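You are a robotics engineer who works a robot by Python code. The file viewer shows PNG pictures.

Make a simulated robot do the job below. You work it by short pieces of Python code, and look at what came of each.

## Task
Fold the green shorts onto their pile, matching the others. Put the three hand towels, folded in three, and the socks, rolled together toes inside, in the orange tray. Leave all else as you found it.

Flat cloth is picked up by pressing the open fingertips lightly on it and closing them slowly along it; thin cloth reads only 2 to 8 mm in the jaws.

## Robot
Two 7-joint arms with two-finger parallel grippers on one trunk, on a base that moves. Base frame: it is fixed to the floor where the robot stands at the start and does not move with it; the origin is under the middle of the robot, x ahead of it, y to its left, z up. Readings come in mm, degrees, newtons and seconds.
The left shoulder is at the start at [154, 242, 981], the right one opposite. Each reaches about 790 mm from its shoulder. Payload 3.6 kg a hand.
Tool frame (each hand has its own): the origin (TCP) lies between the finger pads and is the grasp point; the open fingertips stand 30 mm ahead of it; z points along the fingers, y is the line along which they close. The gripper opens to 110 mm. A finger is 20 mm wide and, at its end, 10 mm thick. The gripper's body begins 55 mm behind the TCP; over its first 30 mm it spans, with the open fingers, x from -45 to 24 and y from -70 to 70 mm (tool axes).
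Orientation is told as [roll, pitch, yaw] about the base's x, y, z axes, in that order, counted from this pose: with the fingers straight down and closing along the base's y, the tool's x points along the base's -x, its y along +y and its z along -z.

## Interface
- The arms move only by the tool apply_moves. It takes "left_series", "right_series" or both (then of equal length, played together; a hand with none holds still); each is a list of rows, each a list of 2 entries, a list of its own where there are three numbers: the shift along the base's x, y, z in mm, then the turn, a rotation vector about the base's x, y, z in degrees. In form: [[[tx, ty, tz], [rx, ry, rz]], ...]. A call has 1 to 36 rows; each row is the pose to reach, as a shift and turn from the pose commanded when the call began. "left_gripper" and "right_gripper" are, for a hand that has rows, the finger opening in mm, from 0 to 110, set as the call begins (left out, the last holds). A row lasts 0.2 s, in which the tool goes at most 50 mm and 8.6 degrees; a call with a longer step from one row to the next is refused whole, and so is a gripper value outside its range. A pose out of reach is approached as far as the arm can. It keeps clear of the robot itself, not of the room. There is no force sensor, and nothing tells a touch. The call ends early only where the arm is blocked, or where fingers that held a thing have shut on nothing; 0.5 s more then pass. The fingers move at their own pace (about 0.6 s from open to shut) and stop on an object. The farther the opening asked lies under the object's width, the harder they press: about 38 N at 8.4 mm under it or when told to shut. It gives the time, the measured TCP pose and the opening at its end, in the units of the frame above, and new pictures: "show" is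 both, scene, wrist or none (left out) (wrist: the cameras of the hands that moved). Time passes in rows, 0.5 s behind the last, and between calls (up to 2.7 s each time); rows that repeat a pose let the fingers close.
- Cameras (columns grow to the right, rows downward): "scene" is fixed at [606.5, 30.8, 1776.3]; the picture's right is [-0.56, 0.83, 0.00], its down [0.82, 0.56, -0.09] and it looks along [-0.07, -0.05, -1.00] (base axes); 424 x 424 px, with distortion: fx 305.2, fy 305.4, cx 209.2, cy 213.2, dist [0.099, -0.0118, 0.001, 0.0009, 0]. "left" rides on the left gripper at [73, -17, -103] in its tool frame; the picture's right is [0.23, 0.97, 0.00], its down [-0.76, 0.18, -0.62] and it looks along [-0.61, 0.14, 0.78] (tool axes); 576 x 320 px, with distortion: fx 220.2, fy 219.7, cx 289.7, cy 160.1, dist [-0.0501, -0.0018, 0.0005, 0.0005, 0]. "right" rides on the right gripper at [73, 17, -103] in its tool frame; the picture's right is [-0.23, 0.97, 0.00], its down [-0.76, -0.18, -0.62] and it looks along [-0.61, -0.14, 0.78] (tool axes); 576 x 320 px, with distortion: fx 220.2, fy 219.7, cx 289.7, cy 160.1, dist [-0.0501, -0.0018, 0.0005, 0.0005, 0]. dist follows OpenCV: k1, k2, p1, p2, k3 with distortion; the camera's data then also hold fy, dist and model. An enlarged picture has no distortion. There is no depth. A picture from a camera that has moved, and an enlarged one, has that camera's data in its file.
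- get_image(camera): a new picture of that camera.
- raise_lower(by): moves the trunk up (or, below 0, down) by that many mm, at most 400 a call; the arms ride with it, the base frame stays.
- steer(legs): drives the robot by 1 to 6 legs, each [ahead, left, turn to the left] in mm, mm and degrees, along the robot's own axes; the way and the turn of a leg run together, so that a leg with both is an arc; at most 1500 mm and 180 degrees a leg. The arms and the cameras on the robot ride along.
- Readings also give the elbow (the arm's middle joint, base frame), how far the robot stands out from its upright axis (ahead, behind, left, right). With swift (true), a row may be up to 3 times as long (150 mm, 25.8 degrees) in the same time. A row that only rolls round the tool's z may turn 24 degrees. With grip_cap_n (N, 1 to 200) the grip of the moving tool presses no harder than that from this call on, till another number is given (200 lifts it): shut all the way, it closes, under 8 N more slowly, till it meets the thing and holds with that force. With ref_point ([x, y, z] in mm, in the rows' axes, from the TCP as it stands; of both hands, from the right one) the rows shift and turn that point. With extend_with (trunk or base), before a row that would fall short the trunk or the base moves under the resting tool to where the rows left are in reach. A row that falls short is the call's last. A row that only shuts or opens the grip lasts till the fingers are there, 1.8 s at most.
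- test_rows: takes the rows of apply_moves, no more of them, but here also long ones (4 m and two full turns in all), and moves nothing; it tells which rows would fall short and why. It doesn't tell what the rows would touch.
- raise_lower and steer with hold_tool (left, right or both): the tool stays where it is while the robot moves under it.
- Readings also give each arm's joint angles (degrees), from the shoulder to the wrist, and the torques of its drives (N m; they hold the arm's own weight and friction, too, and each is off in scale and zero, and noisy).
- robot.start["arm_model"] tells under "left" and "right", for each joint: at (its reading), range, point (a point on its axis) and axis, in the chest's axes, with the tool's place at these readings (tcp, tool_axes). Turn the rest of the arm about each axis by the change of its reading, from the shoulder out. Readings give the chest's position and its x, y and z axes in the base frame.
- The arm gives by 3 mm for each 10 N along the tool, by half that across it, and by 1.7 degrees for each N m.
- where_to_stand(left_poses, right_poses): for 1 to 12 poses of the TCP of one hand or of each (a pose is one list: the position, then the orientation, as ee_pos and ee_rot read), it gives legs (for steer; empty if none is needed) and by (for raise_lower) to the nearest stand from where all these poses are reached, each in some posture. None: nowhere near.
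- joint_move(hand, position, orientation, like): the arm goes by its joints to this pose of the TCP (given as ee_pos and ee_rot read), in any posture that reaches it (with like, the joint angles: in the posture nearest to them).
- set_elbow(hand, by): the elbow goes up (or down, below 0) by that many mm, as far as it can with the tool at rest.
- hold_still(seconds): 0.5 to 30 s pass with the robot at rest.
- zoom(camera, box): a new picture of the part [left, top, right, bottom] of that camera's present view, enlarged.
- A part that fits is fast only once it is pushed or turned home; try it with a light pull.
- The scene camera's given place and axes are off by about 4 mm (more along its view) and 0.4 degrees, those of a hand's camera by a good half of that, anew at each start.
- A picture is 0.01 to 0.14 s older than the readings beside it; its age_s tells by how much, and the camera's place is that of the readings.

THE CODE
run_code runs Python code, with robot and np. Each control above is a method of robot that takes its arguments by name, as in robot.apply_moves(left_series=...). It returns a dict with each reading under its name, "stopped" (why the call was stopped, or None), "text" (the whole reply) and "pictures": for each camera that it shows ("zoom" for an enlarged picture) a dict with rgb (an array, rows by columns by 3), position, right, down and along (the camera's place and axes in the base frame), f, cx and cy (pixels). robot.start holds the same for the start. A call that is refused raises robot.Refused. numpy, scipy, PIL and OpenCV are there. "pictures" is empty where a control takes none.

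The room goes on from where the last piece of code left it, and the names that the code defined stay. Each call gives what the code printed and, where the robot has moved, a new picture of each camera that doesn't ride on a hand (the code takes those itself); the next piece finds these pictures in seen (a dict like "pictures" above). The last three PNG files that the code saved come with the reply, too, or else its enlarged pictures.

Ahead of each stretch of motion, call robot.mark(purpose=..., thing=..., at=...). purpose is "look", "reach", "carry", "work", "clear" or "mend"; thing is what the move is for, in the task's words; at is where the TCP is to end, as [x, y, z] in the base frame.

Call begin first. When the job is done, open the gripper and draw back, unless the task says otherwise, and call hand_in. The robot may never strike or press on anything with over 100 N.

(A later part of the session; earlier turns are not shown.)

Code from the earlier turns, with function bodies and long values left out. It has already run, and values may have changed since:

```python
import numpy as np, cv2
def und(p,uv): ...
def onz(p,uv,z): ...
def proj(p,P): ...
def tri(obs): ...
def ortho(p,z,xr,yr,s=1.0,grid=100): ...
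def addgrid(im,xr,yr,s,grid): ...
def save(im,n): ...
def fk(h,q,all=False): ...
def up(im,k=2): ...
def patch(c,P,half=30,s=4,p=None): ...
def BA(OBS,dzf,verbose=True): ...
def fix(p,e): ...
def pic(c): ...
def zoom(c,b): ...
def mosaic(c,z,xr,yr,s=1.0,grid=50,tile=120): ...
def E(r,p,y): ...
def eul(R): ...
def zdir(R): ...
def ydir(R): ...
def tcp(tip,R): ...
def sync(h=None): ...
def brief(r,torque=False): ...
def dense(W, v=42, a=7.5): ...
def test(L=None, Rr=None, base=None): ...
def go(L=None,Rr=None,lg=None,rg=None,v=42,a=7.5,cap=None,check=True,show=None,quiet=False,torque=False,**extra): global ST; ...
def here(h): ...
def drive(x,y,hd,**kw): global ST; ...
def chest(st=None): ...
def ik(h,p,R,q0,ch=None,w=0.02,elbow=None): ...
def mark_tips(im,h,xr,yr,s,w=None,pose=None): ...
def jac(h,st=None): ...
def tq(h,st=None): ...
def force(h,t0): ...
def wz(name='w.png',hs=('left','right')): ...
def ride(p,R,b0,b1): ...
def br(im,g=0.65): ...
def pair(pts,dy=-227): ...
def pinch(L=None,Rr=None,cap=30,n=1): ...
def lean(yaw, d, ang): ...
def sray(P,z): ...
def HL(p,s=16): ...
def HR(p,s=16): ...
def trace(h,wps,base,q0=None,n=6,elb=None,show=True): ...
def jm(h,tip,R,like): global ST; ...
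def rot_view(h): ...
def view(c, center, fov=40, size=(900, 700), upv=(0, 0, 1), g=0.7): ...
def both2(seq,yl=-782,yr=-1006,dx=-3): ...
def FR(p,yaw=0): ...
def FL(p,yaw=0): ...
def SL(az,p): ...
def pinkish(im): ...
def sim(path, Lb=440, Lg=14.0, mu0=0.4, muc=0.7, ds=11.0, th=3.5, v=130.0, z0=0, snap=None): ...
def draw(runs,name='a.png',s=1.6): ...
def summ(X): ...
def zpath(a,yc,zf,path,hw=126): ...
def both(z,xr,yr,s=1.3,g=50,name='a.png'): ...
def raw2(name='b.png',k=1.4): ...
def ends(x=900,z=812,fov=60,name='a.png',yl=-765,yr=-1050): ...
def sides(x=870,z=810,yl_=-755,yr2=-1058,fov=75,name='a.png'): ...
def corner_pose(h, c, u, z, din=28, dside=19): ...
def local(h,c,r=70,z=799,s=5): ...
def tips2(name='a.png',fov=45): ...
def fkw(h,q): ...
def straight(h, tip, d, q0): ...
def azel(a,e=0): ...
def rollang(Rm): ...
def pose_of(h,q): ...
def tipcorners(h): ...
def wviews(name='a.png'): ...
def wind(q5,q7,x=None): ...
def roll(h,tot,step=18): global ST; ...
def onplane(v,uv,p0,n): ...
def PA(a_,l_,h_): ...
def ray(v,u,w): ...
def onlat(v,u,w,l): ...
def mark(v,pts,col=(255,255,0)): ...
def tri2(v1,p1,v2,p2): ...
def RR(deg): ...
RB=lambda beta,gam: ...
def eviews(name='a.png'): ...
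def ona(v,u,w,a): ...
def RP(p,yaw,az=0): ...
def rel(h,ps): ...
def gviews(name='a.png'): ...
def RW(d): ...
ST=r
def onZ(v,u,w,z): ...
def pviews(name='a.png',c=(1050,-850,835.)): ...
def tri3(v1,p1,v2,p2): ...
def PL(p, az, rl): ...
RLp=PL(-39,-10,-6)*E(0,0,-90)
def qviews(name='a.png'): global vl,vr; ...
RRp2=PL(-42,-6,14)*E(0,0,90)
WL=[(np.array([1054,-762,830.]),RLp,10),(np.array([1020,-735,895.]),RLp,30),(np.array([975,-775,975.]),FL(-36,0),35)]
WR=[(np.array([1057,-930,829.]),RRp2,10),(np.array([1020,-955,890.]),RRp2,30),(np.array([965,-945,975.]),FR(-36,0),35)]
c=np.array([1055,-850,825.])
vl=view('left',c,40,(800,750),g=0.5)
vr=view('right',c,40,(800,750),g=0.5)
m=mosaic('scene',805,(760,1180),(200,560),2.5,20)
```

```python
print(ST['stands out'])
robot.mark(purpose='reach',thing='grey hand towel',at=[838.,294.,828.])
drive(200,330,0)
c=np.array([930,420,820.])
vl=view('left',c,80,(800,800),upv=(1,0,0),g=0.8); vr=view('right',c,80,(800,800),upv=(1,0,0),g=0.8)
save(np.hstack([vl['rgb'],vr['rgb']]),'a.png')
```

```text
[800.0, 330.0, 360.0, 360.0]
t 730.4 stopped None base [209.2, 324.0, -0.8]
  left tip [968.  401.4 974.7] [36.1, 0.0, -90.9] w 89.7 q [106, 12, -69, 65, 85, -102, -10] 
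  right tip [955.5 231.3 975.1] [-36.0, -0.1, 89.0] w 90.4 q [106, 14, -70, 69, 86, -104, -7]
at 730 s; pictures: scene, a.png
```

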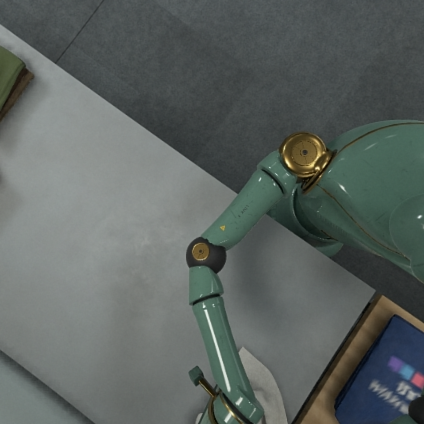

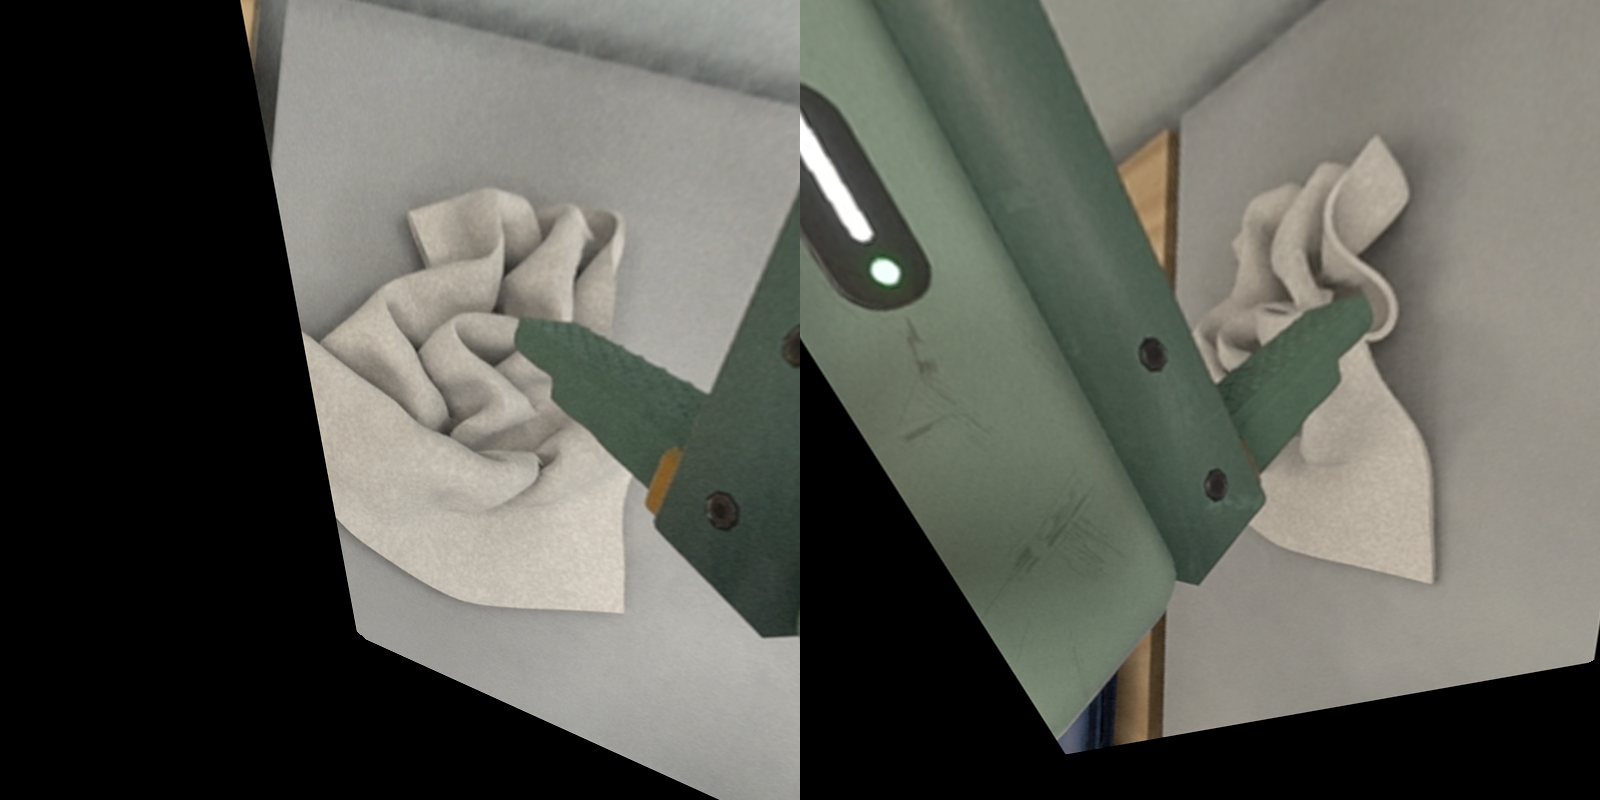

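```python
robot.mark(purpose='reach',thing='grey hand towel',at=[900.,490.,860.])
go([(np.array([900,500,955.]),FL(-22,0))],[(np.array([832,290,900.]),E(0,0,84))],lg=60,rg=36)
c=np.array([915,490,820.])
vl=view('left',c,60,(800,800),upv=(1,0,0),g=0.8); vr=view('right',np.array([880,400,810.]),80,(800,800),upv=(1,0,0),g=0.8)
save(np.hstack([vl['rgb'],vr['rgb']]),'a.png')
save(br(mosaic('left',805,(780,1120),(250,600),2.5,20),0.9),'b.png')
```

```text
t 731.8 stopped None base [209.2, 323.7, -0.8]
  left tip [899.5 499.3 955.1] [22.3, 0.0, -89.9] w 59.6 q [105, 29, -68, 81, 107, -118, -3] 
  right tip [831.7 289.4 900.3] [-0.1, 0.1, 84.1] w 71.0 q [106, 5, -76, 61, 128, -128, 16]
at 734 s; pictures: scene, a.png, b.png
```

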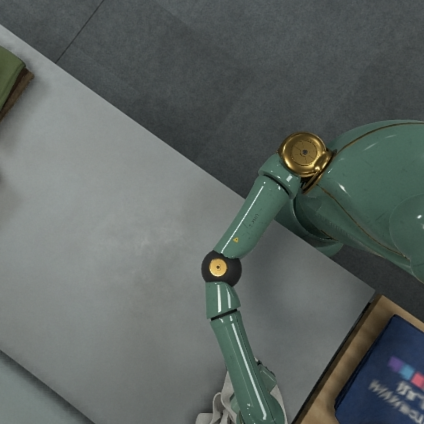

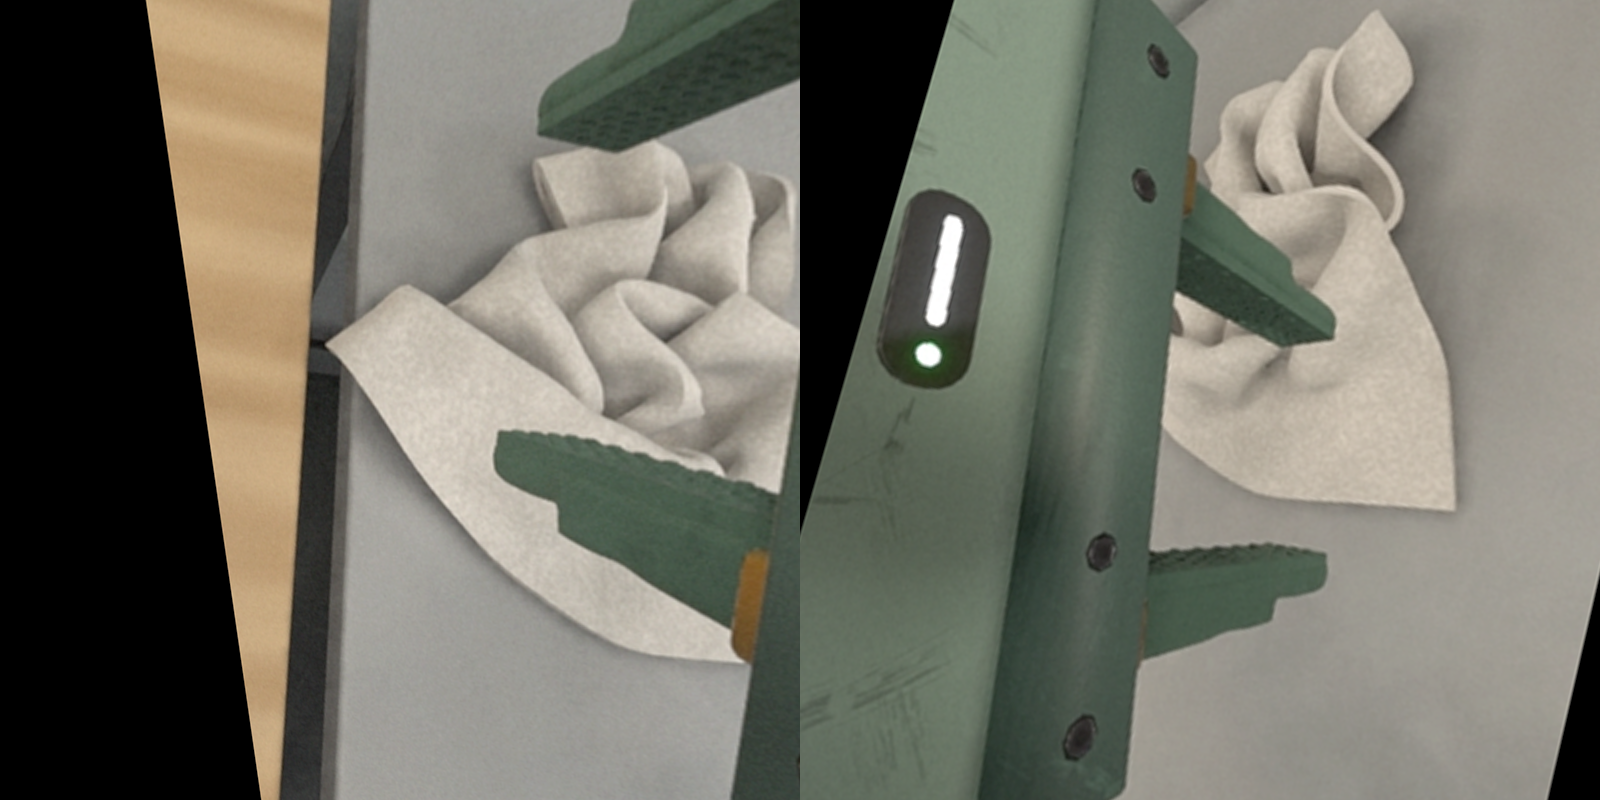

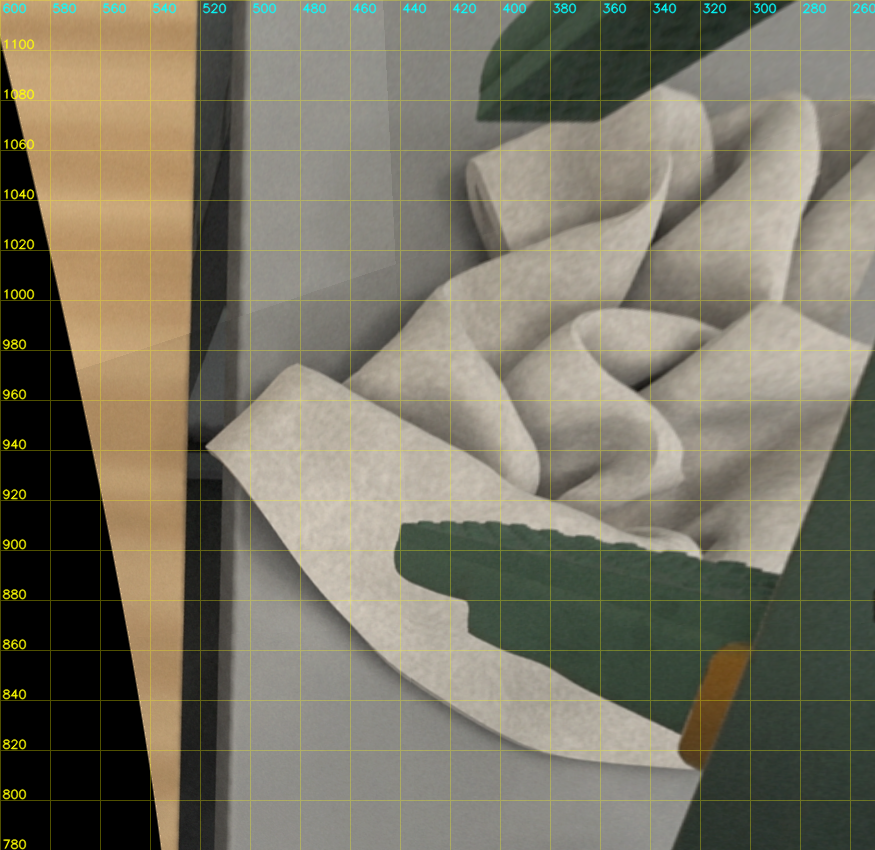

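```python
vl0=view('left',np.array([930,490,815.]),35,(800,800),upv=(1,0,0),g=0.8)
mb=mosaic('scene',830,(420,950),(400,800),1.5,50); save(br(mb,0.9),'b.png')
Rs=FL(-42,-52)
print(np.round(zdir(Rs),2), test([(np.array([888,545,885.]),Rs),(np.array([940,485,822.]),Rs)]))
save(vl0['rgb'],'a.png')
```

```text
[ 0.41 -0.53 -0.74] every row is in reach
at 734 s; pictures: scene, b.png, a.png
```

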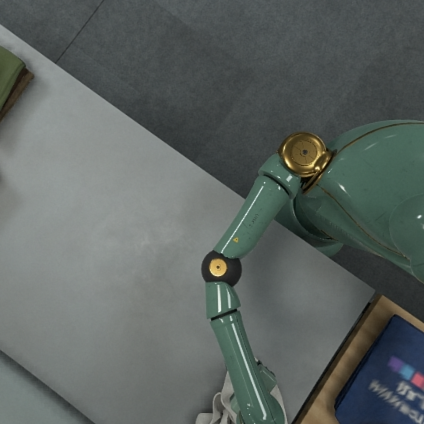

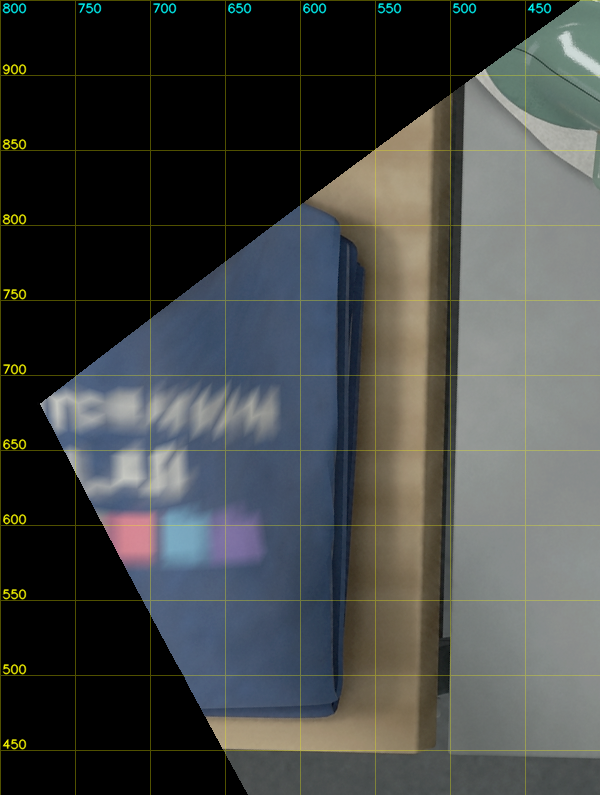

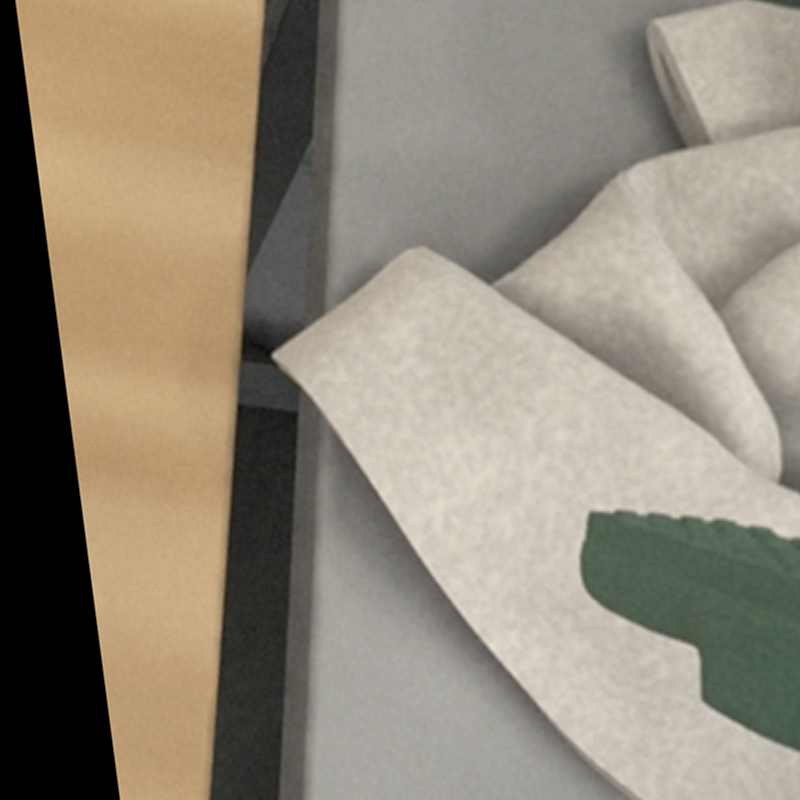

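```python
robot.mark(purpose='reach',thing='grey hand towel',at=list(map(float,tcp(np.array([940,485,822.]),Rs))))
go([(np.array([892,540,880.]),Rs)],[(np.array([836,292,850.]),E(0,0,84))],lg=40,rg=36,cap=30)
vl1=view('left',np.array([930,490,815.]),45,(800,800),upv=(0,0,1),g=0.8)
save(np.hstack([vl1['rgb'],br(local('right',(830,290),70,799,5.7),1.0)[:800]]) if False else vl1['rgb'],'a.png')
save(local('right',(830,290),70,799,5),'b.png')
```

```text
t 735.8 stopped None base [209.2, 323.7, -0.8]
  left tip [891.9 539.3 880.1] [42.2, -0.1, -141.8] w 39.8 q [75, 45, -44, 88, 106, -84, -87] 
  right tip [835.8 291.8 849.9] [0.1, -0.1, 84.1] w 36.0 q [100, 5, -76, 60, 120, -122, 11]
at 736 s; pictures: scene, a.png, b.png
```

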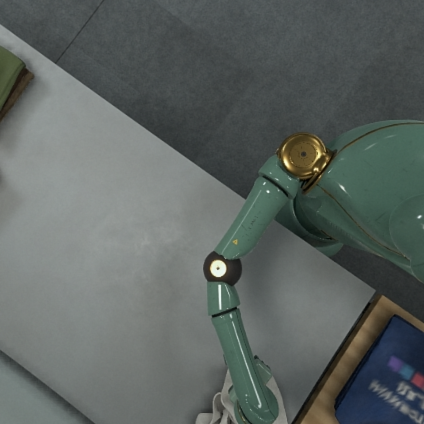

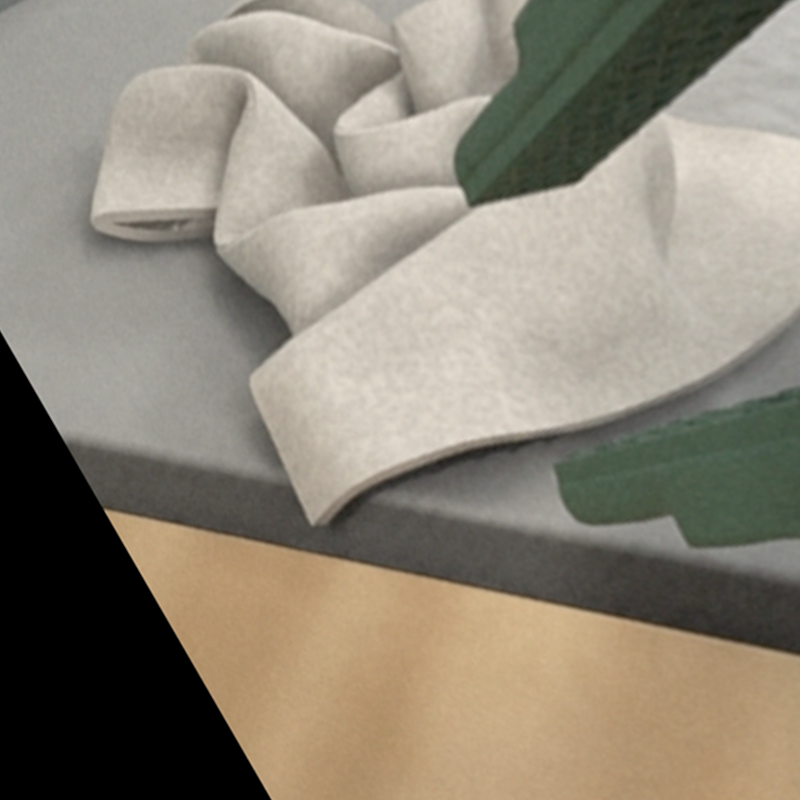

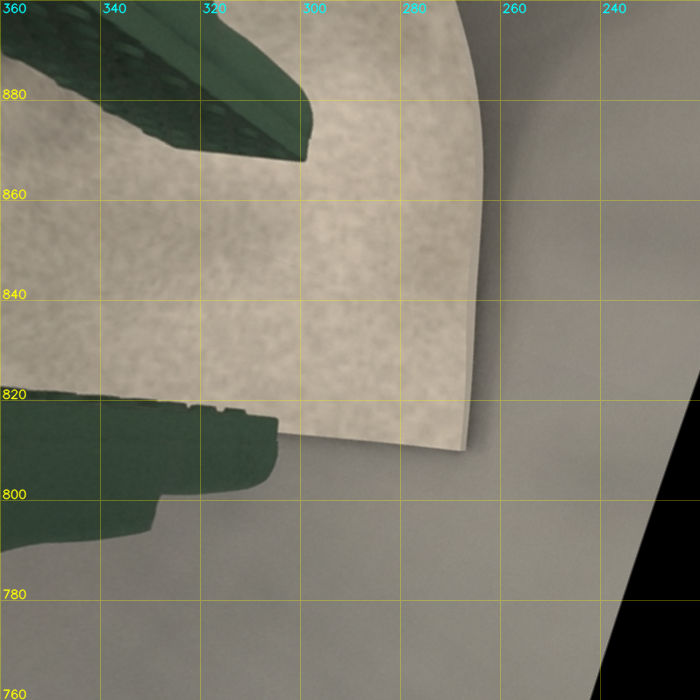

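```python
print('corner',tri3(vl0,(272,355),vl1,(313,524)),'fold',tri3(vl0,(418,247),vl1,(250,380)),'far',tri3(vl0,(635,165),vl1,(216,243)))
e0=np.array([(272,355),(300,385),(330,420),(365,470),(400,525),(450,595),(500,655),(550,718),(600,770)],float)
e1=np.array([(313,524),(340,500),(370,480),(420,458),(480,440),(550,425),(620,405),(700,372),(790,315)],float)
from scipy.interpolate import interp1d
f1=interp1d(np.arange(len(e1)),e1,axis=0)
for p in e0:
    best=min((tri3(vl0,p,vl1,f1(t))[::-1]+(t,) for t in np.linspace(0,len(e1)-1,400)),key=lambda r:r[0]); print(p,best)
# table edge
t0=np.array([(337,0),(305,800)],float); 
for p in((100,447),(400,505),(780,580)):
    print('table edge',min((tri3(vl0,t0[0]+(t0[1]-t0[0])*t,vl1,p)[::-1] for t in np.linspace(-0.3,1.3,400)),key=lambda r:r[0]))
t0=np.array([(263,0),(210,800)],float); 
for p in((110,510),(400,570),(780,652)):
    print('bench edge',min((tri3(vl0,t0[0]+(t0[1]-t0[0])*t,vl1,p)[::-1] for t in np.linspace(-0.3,1.3,400)),key=lambda r:r[0]))
print(vl0['position'],vl1['position'])
```

```text
corner (array([946., 515., 794.]), 0.6) fold (array([973., 483., 808.]), 0.6) far (array([1006.,  422.,  808.]), 0.6)
[272. 355.] (0.6, array([946., 515., 794.]), np.float64(0.0))
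[300. 385.] (0.0, array([936., 510., 803.]), np.float64(1.543859649122807))
[330. 420.] (0.0, array([927., 504., 806.]), np.float64(2.5864661654135337))
[365. 470.] (0.0, array([915., 496., 808.]), np.float64(3.568922305764411))
[400. 525.] (0.1, array([903., 488., 808.]), np.float64(4.4110275689223055))
[450. 595.] (0.0, array([888., 475., 805.]), np.float64(5.333333333333333))
[500. 655.] (0.0, array([876., 462., 802.]), np.float64(6.0551378446115285))
[550. 718.] (0.1, array([862., 451., 804.]), np.float64(6.75689223057644))
[600. 770.] (0.1, array([851., 441., 806.]), np.float64(7.2781954887218046))
table edge (0.3, array([1009.,  501.,  792.]))
table edge (0.3, array([927., 503., 792.]))
table edge (0.0, array([836., 504., 791.]))
bench edge (0.2, array([996., 522., 792.]))
bench edge (0.1, array([922., 523., 793.]))
bench edge (0.2, array([837., 525., 792.]))
[ 833.7  571.6 1072.1] [886.6 664.5 967.2]
at 736 s; pictures: none, as the robot has not moved
```

```python
(pr,Rr_),yw=corner_pose('right',(810,267),((0.095,1),(1,0)),797.5,din=27,dside=19); print(pr,yw)
Rl_=E(0,0,-139); pl=np.array([904,466,798.3])
WL=[(np.array([900,480,850.]),FL(-12,-49)),(pl+[0,0,18],Rl_),(pl,Rl_,7)]
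WR=[(pr+[0,0,35],Rr_),(pr+[0,0,18],Rr_),(pr,Rr_,7)]
robot.mark(purpose='reach',thing='grey hand towel',at=list(map(float,tcp(pl,Rl_))))
go(WL,WR,lg=8,rg=36,torque=True)
save(np.hstack([view('left',pl,55,(800,700),g=0.9)['rgb'],view('right',pr,55,(800,700),g=0.9)['rgb']]),'a.png')
```

```text
[838.67589069 283.36133531 797.5       ] 84.57318750142718
t 738.2 stopped None base [209.2, 323.7, -0.8]
  left tip [904.3 465.  803.2] [0.5, 0.3, -138.9] w 7.1 q [95, 11, -69, 44, 107, -116, -69] [12.87, -0.48, 2.42, 1.73, 0.24, -0.09, -0.11]
  right tip [837.6 283.  798.8] [0.0, 0.0, 84.7] w 36.0 q [94, 6, -76, 60, 112, -117, 6] [24.81, 0.15, 4.29, 0.6, 0.17, 0.0, 0.03]
at 738 s; pictures: scene, a.png
```

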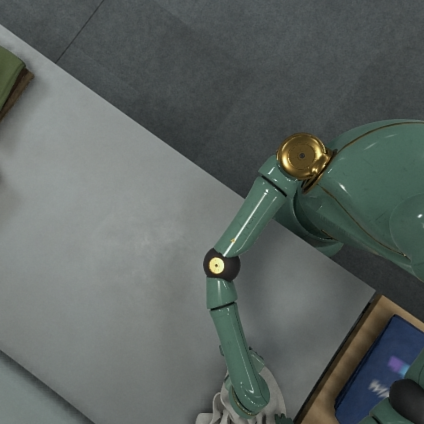

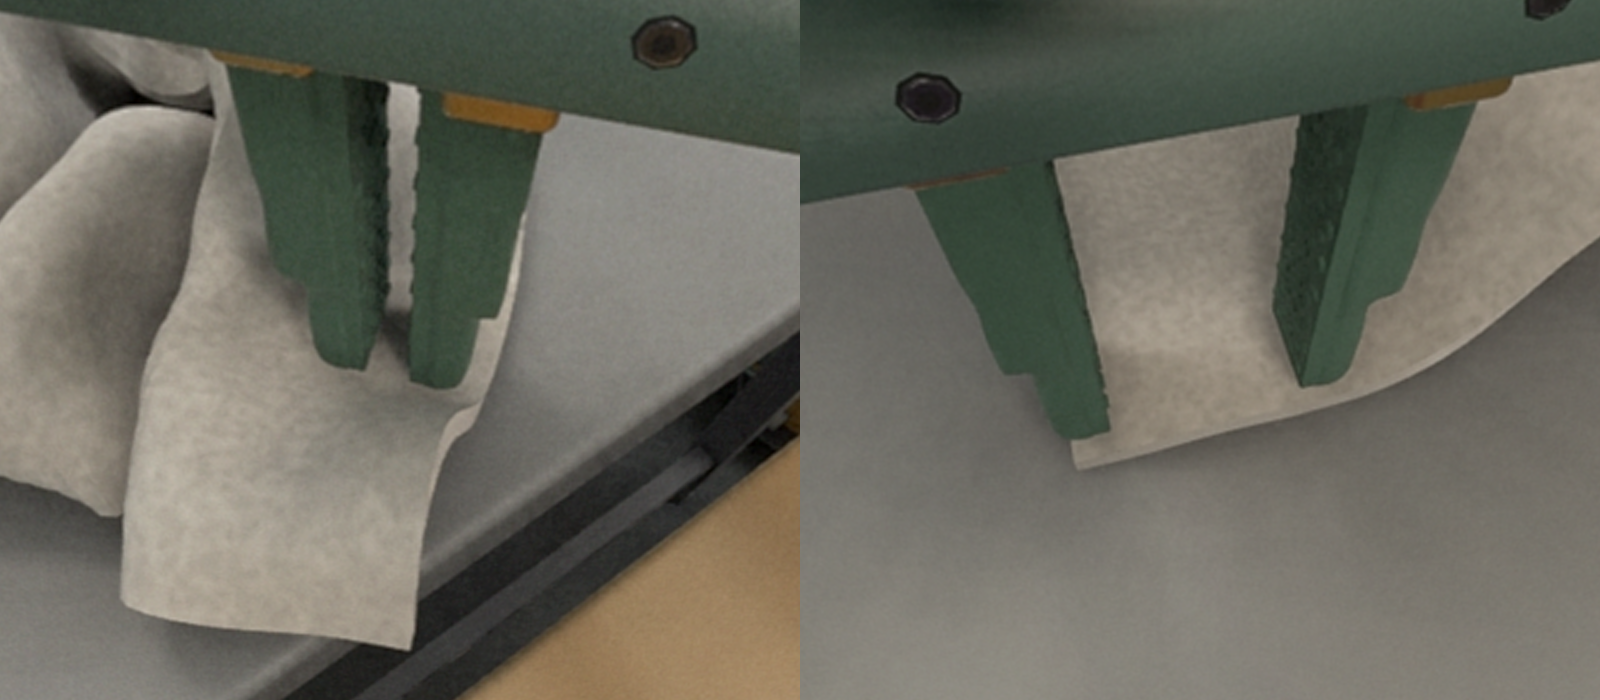

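```python
pl=np.array([904,466,801.2])
robot.mark(purpose='work',thing='grey hand towel',at=list(map(float,tcp(np.array([747,385,799.]),E(0,0,-90)))))
go([(pl,Rl_)],None,check=False,quiet=True)
pinch(None,(pr,Rr_))
save(view('right',pr,55,(800,700),g=0.9)['rgb'],'b.png')
```

```text
t 741.2 stopped None base [209.2, 323.7, -0.8]
  left tip [903.9 465.2 804.3] [0.4, 0.3, -138.9] w 7.1 q [95, 11, -69, 45, 107, -116, -68] 
  right tip [838.2 283.3 798.9] [-0.2, -0.1, 84.8] w 5.0 q [94, 6, -76, 60, 112, -117, 6] 
t 741.5 stopped None base [209.2, 323.7, -0.8]
  left tip [904.  465.2 804.3] [0.4, 0.3, -138.9] w 7.1 q [95, 11, -69, 45, 107, -116, -68] 
  right tip [838.4 283.1 798.7] [-0.1, -0.1, 84.8] w 4.1 q [94, 6, -76, 60, 112, -117, 6]
at 742 s; pictures: scene, b.png
```

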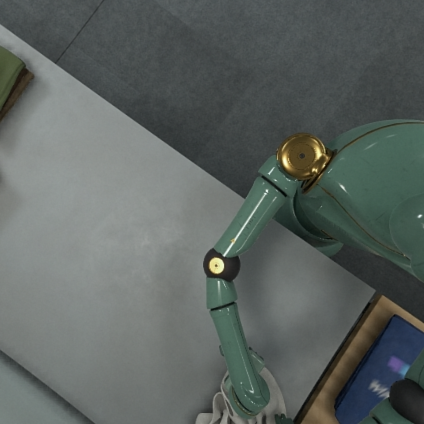

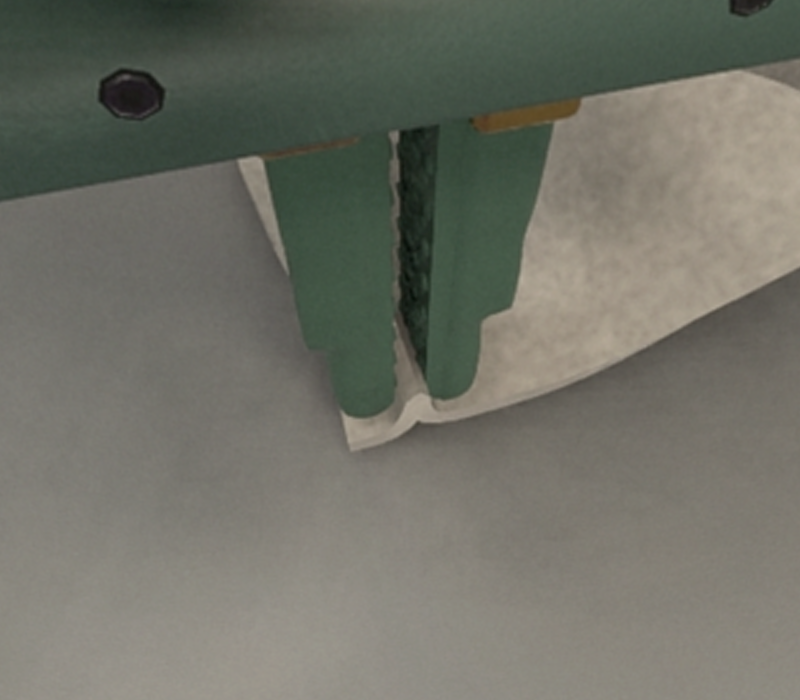

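```python
WL=[(np.array([904,466,806.]),Rl_),(np.array([868,456,804.]),E(0,0,-132))]
WR=[(pr+[0,0,5],Rr_),(pr+[-22,-20,8],E(0,0,86))]
go(WL,WR,v=9)
def tv(name='a.png'):
    pl_=here('left')[0]
    save(np.hstack([view('left',pl_,70,(800,700),g=0.9)['rgb'],view('right',here('right')[0]+[30,30,0],80,(800,700),g=0.9)['rgb']]),name)
tv()
```

```text
t 743.3 stopped None base [209.2, 323.7, -0.8]
  left tip [867.2 455.3 805.5] [0.0, 0.0, -132.0] w 7.1 q [93, 17, -71, 62, 113, -120, -49] 
  right tip [816.1 263.2 805.3] [0.3, 0.1, 85.8] w 4.1 q [94, 12, -76, 71, 116, -119, 11]
at 743 s; pictures: scene, a.png
```

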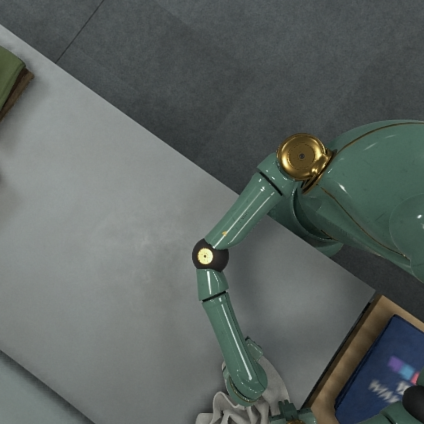

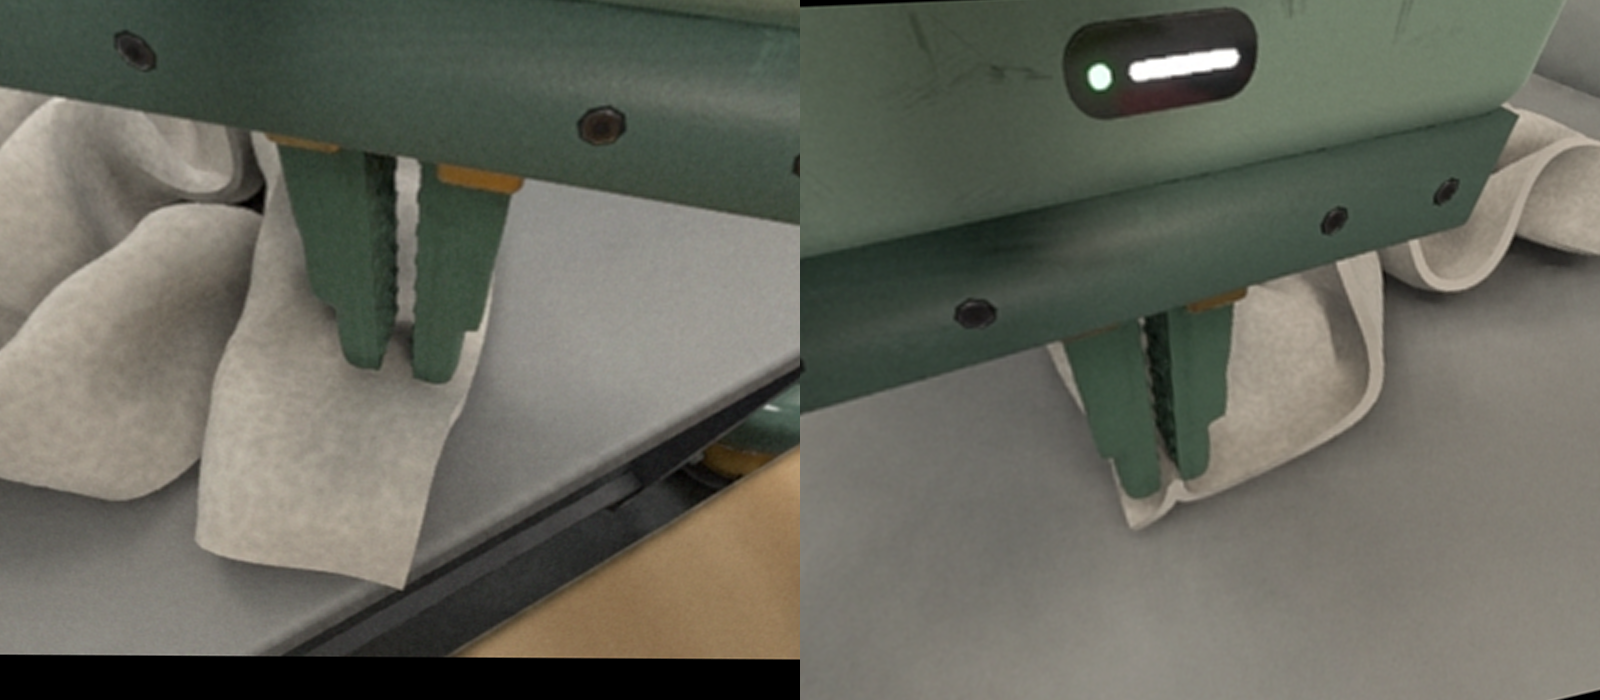

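```python
go([(np.array([835,410,804.]),E(0,0,-120))],[(np.array([790,207,806.]),E(0,0,88))],v=20)
robot.mark(purpose='reach',thing='grey hand towel',at=[858.,447.,829.])
go([(np.array([836,412,825.]),E(0,0,-120)),(np.array([850,440,845.]),E(0,0,-120))],None,v=20)
vl0=view('left',np.array([865,450,805.]),55,(800,800),upv=(1,0,0),g=0.9)
save(np.hstack([vl0['rgb'],view('left',np.array([865,450,805.]),55,(800,800),g=0.9)['rgb']]),'a.png')
save(local('left',(860,440),70,805,5),'b.png')
```

```text
t 744.6 stopped None base [209.2, 323.7, -0.8]
  left tip [834.5 410.1 805.5] [0.3, 0.3, -120.0] w 7.1 q [94, 16, -76, 71, 115, -118, -27] 
  right tip [789.6 206.8 806.1] [-0.1, -0.2, 88.0] w 4.1 q [93, 25, -76, 86, 118, -120, 11] 
t 745.8 stopped None base [209.2, 323.7, -0.8]
  left tip [849.7 439.5 846. ] [0.2, 0.1, -120.1] w 7.0 q [98, 19, -74, 68, 121, -123, -29] 
  right tip [789.9 206.4 806.4] [-0.1, -0.2, 88.0] w 4.1 q [93, 25, -76, 86, 118, -120, 11]
at 746 s; pictures: scene, a.png, b.png
```

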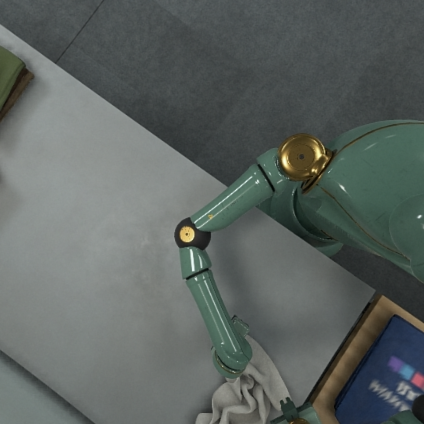

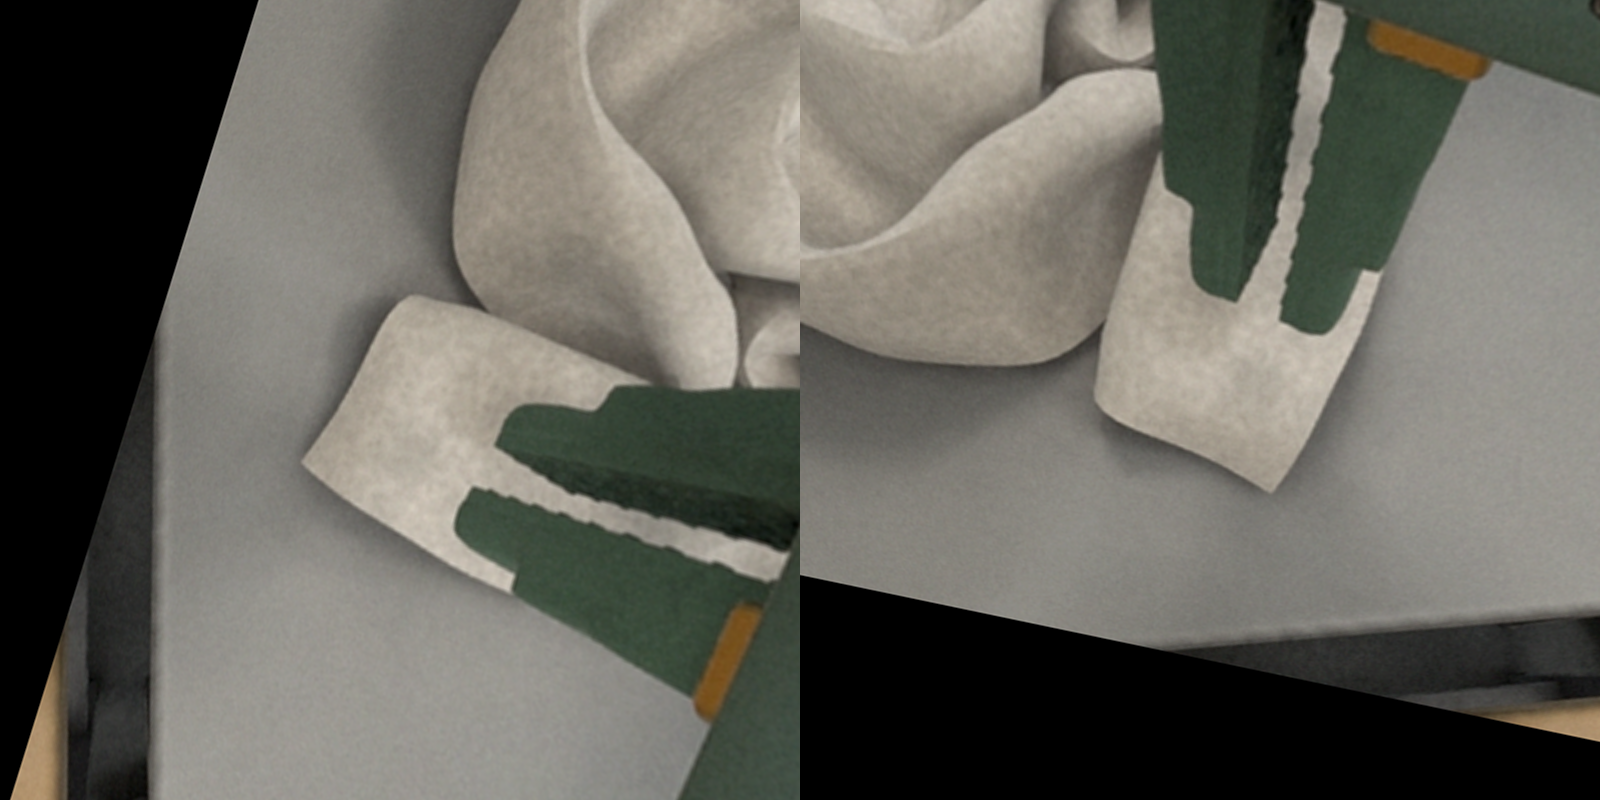

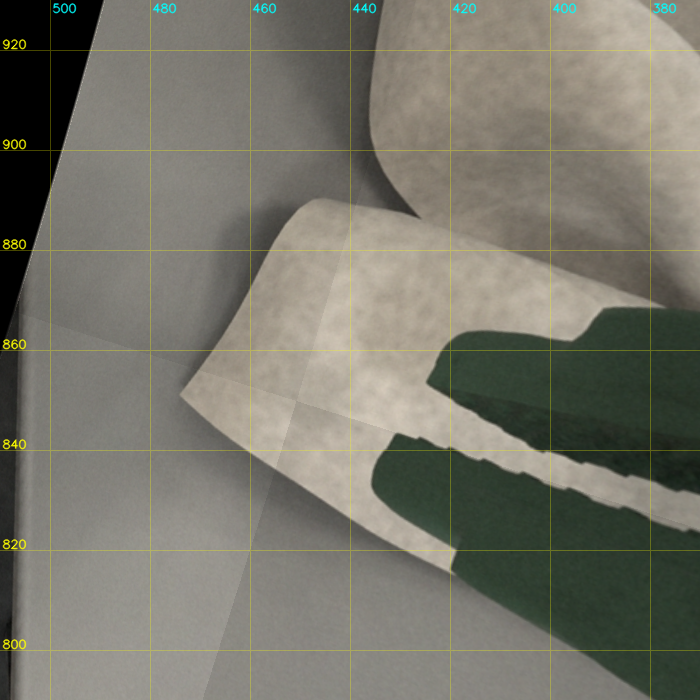

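```python
Rl_=E(0,0,-123); pl=np.array([843.5,460,799.])
robot.mark(purpose='work',thing='grey hand towel',at=[735.,440.,829.])
go([(pl+[0,0,18],Rl_,25),(pl,Rl_,7)],None)
tv()
```

```text
t 747.4 stopped None base [209.2, 323.7, -0.8]
  left tip [843.2 459.2 800.5] [0.1, 0.1, -122.8] w 7.1 q [92, 22, -73, 72, 114, -119, -34] 
  right tip [789.9 206.4 806.3] [-0.1, -0.2, 88.0] w 4.1 q [93, 25, -76, 86, 118, -120, 11]
at 747 s; pictures: scene, a.png
```

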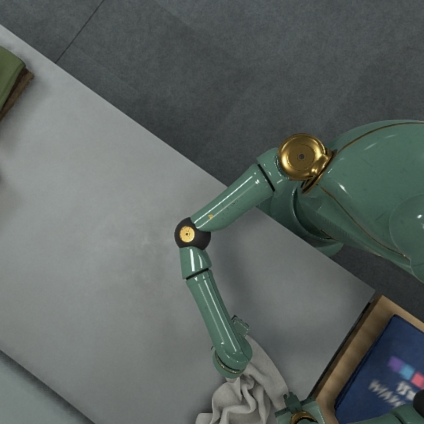

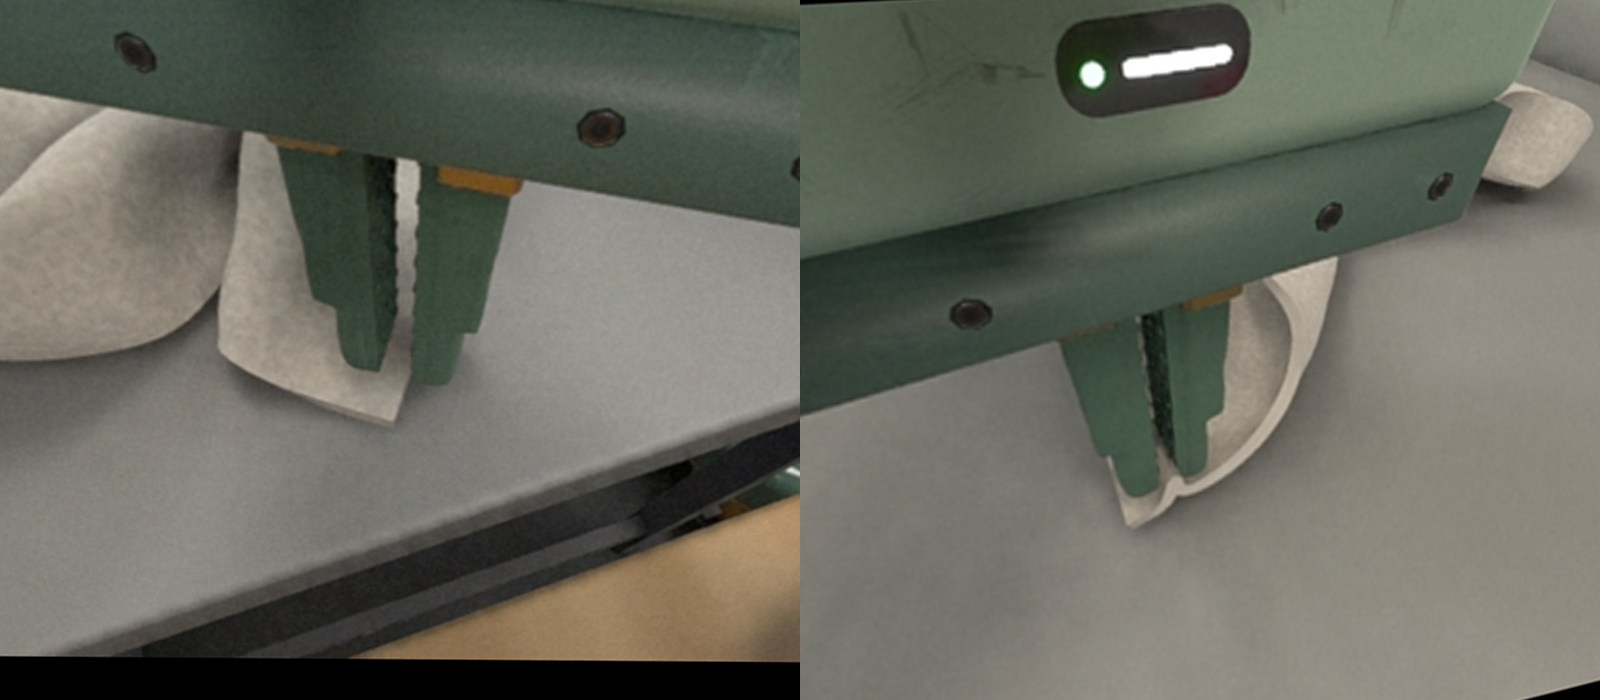

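```python
go([(np.array([722,442,798.6]),E(0,0,-98))],[(np.array([738,176,806.]),E(0,0,90))],v=32)
tv('a.png')
save(local('left',(750,430),70,801,5),'b.png')
```

```text
t 749.2 stopped None base [209.2, 323.7, -0.8]
  left tip [721.3 441.8 799.7] [0.1, 0.2, -98.1] w 7.0 q [95, 33, -84, 106, 119, -114, 13] 
  right tip [738.1 176.8 806.7] [0.0, -0.2, 89.9] w 4.1 q [92, 34, -78, 103, 120, -119, 16]
at 749 s; pictures: scene, a.png, b.png
```

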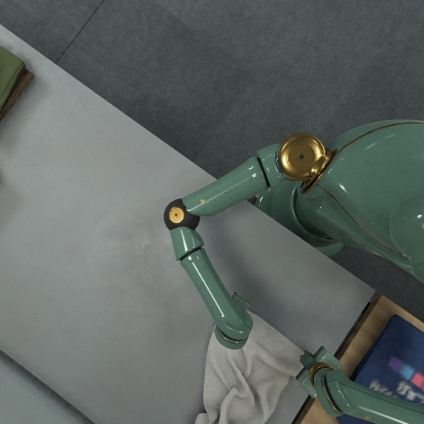

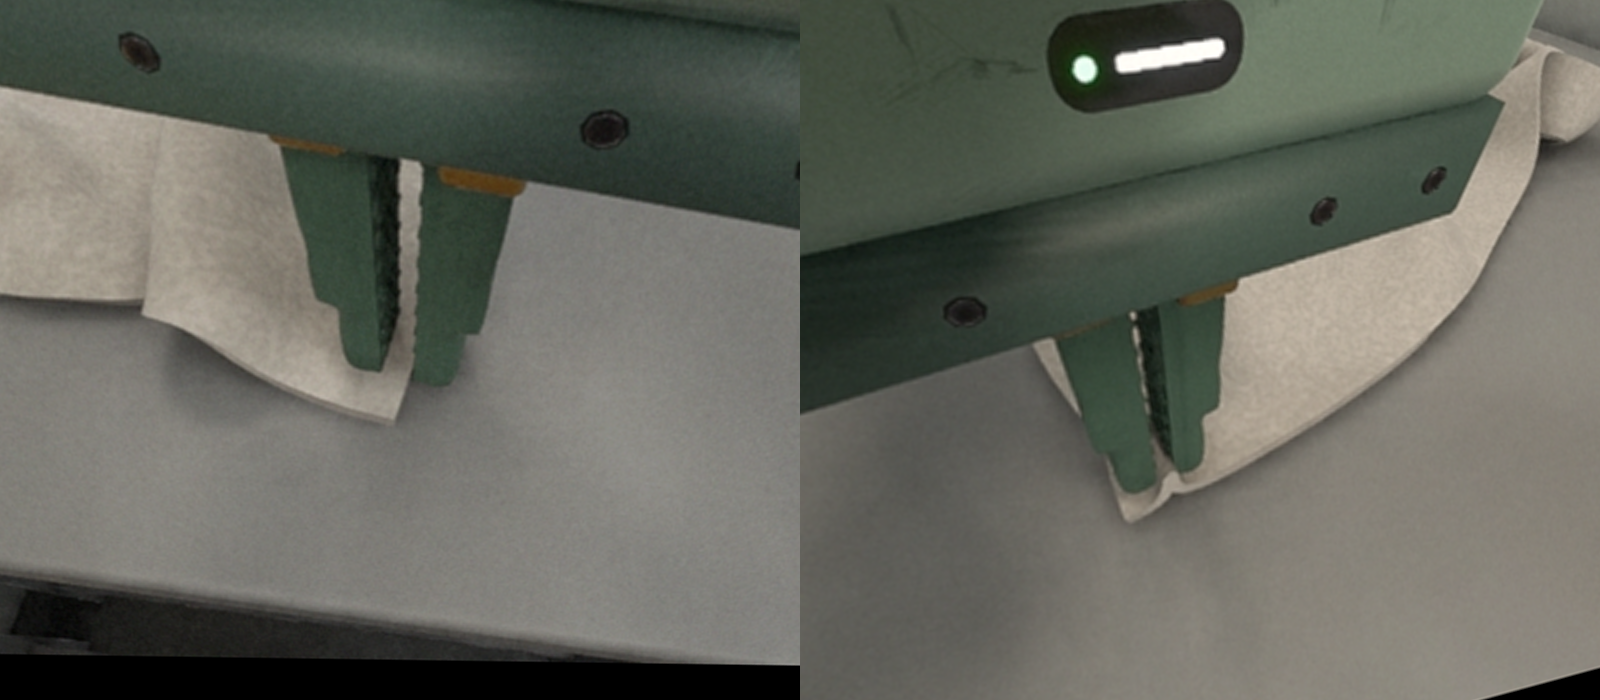

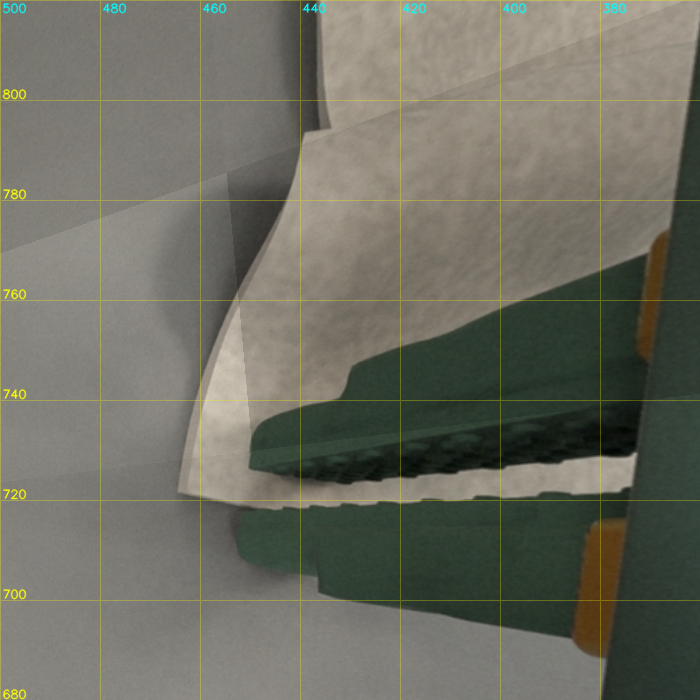

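```python
go([(np.array([678,444,798.4]),E(0,0,-95))],[(np.array([696,178,806.]),E(0,0,90))],v=40)
robot.mark(purpose='reach',thing='grey hand towel',at=[702.,444.,829.])
go([(np.array([680,444,812.]),E(0,0,-95)),(np.array([700,443,826.]),E(0,0,-95))],None,lg=36,v=14)
tv('a.png')
save(local('left',(715,430),70,800,5),'b.png')
```

```text
t 750.1 stopped None base [209.2, 323.7, -0.8]
  left tip [677.9 443.1 800.1] [0.4, 0.1, -95.2] w 7.0 q [96, 36, -86, 117, 118, -112, 23] 
  right tip [696.4 177.8 806.4] [0.2, -0.1, 89.8] w 4.1 q [93, 38, -80, 113, 121, -118, 23] 
t 751.1 stopped None base [209.2, 323.7, -0.8]
  left tip [699.4 442.7 826.4] [-0.1, -0.2, -95.2] w 36.0 q [100, 35, -85, 112, 124, -114, 20] 
  right tip [696.8 178.  806.5] [0.1, -0.1, 89.8] w 4.1 q [93, 38, -80, 113, 121, -118, 23]
at 751 s; pictures: scene, a.png, b.png
```

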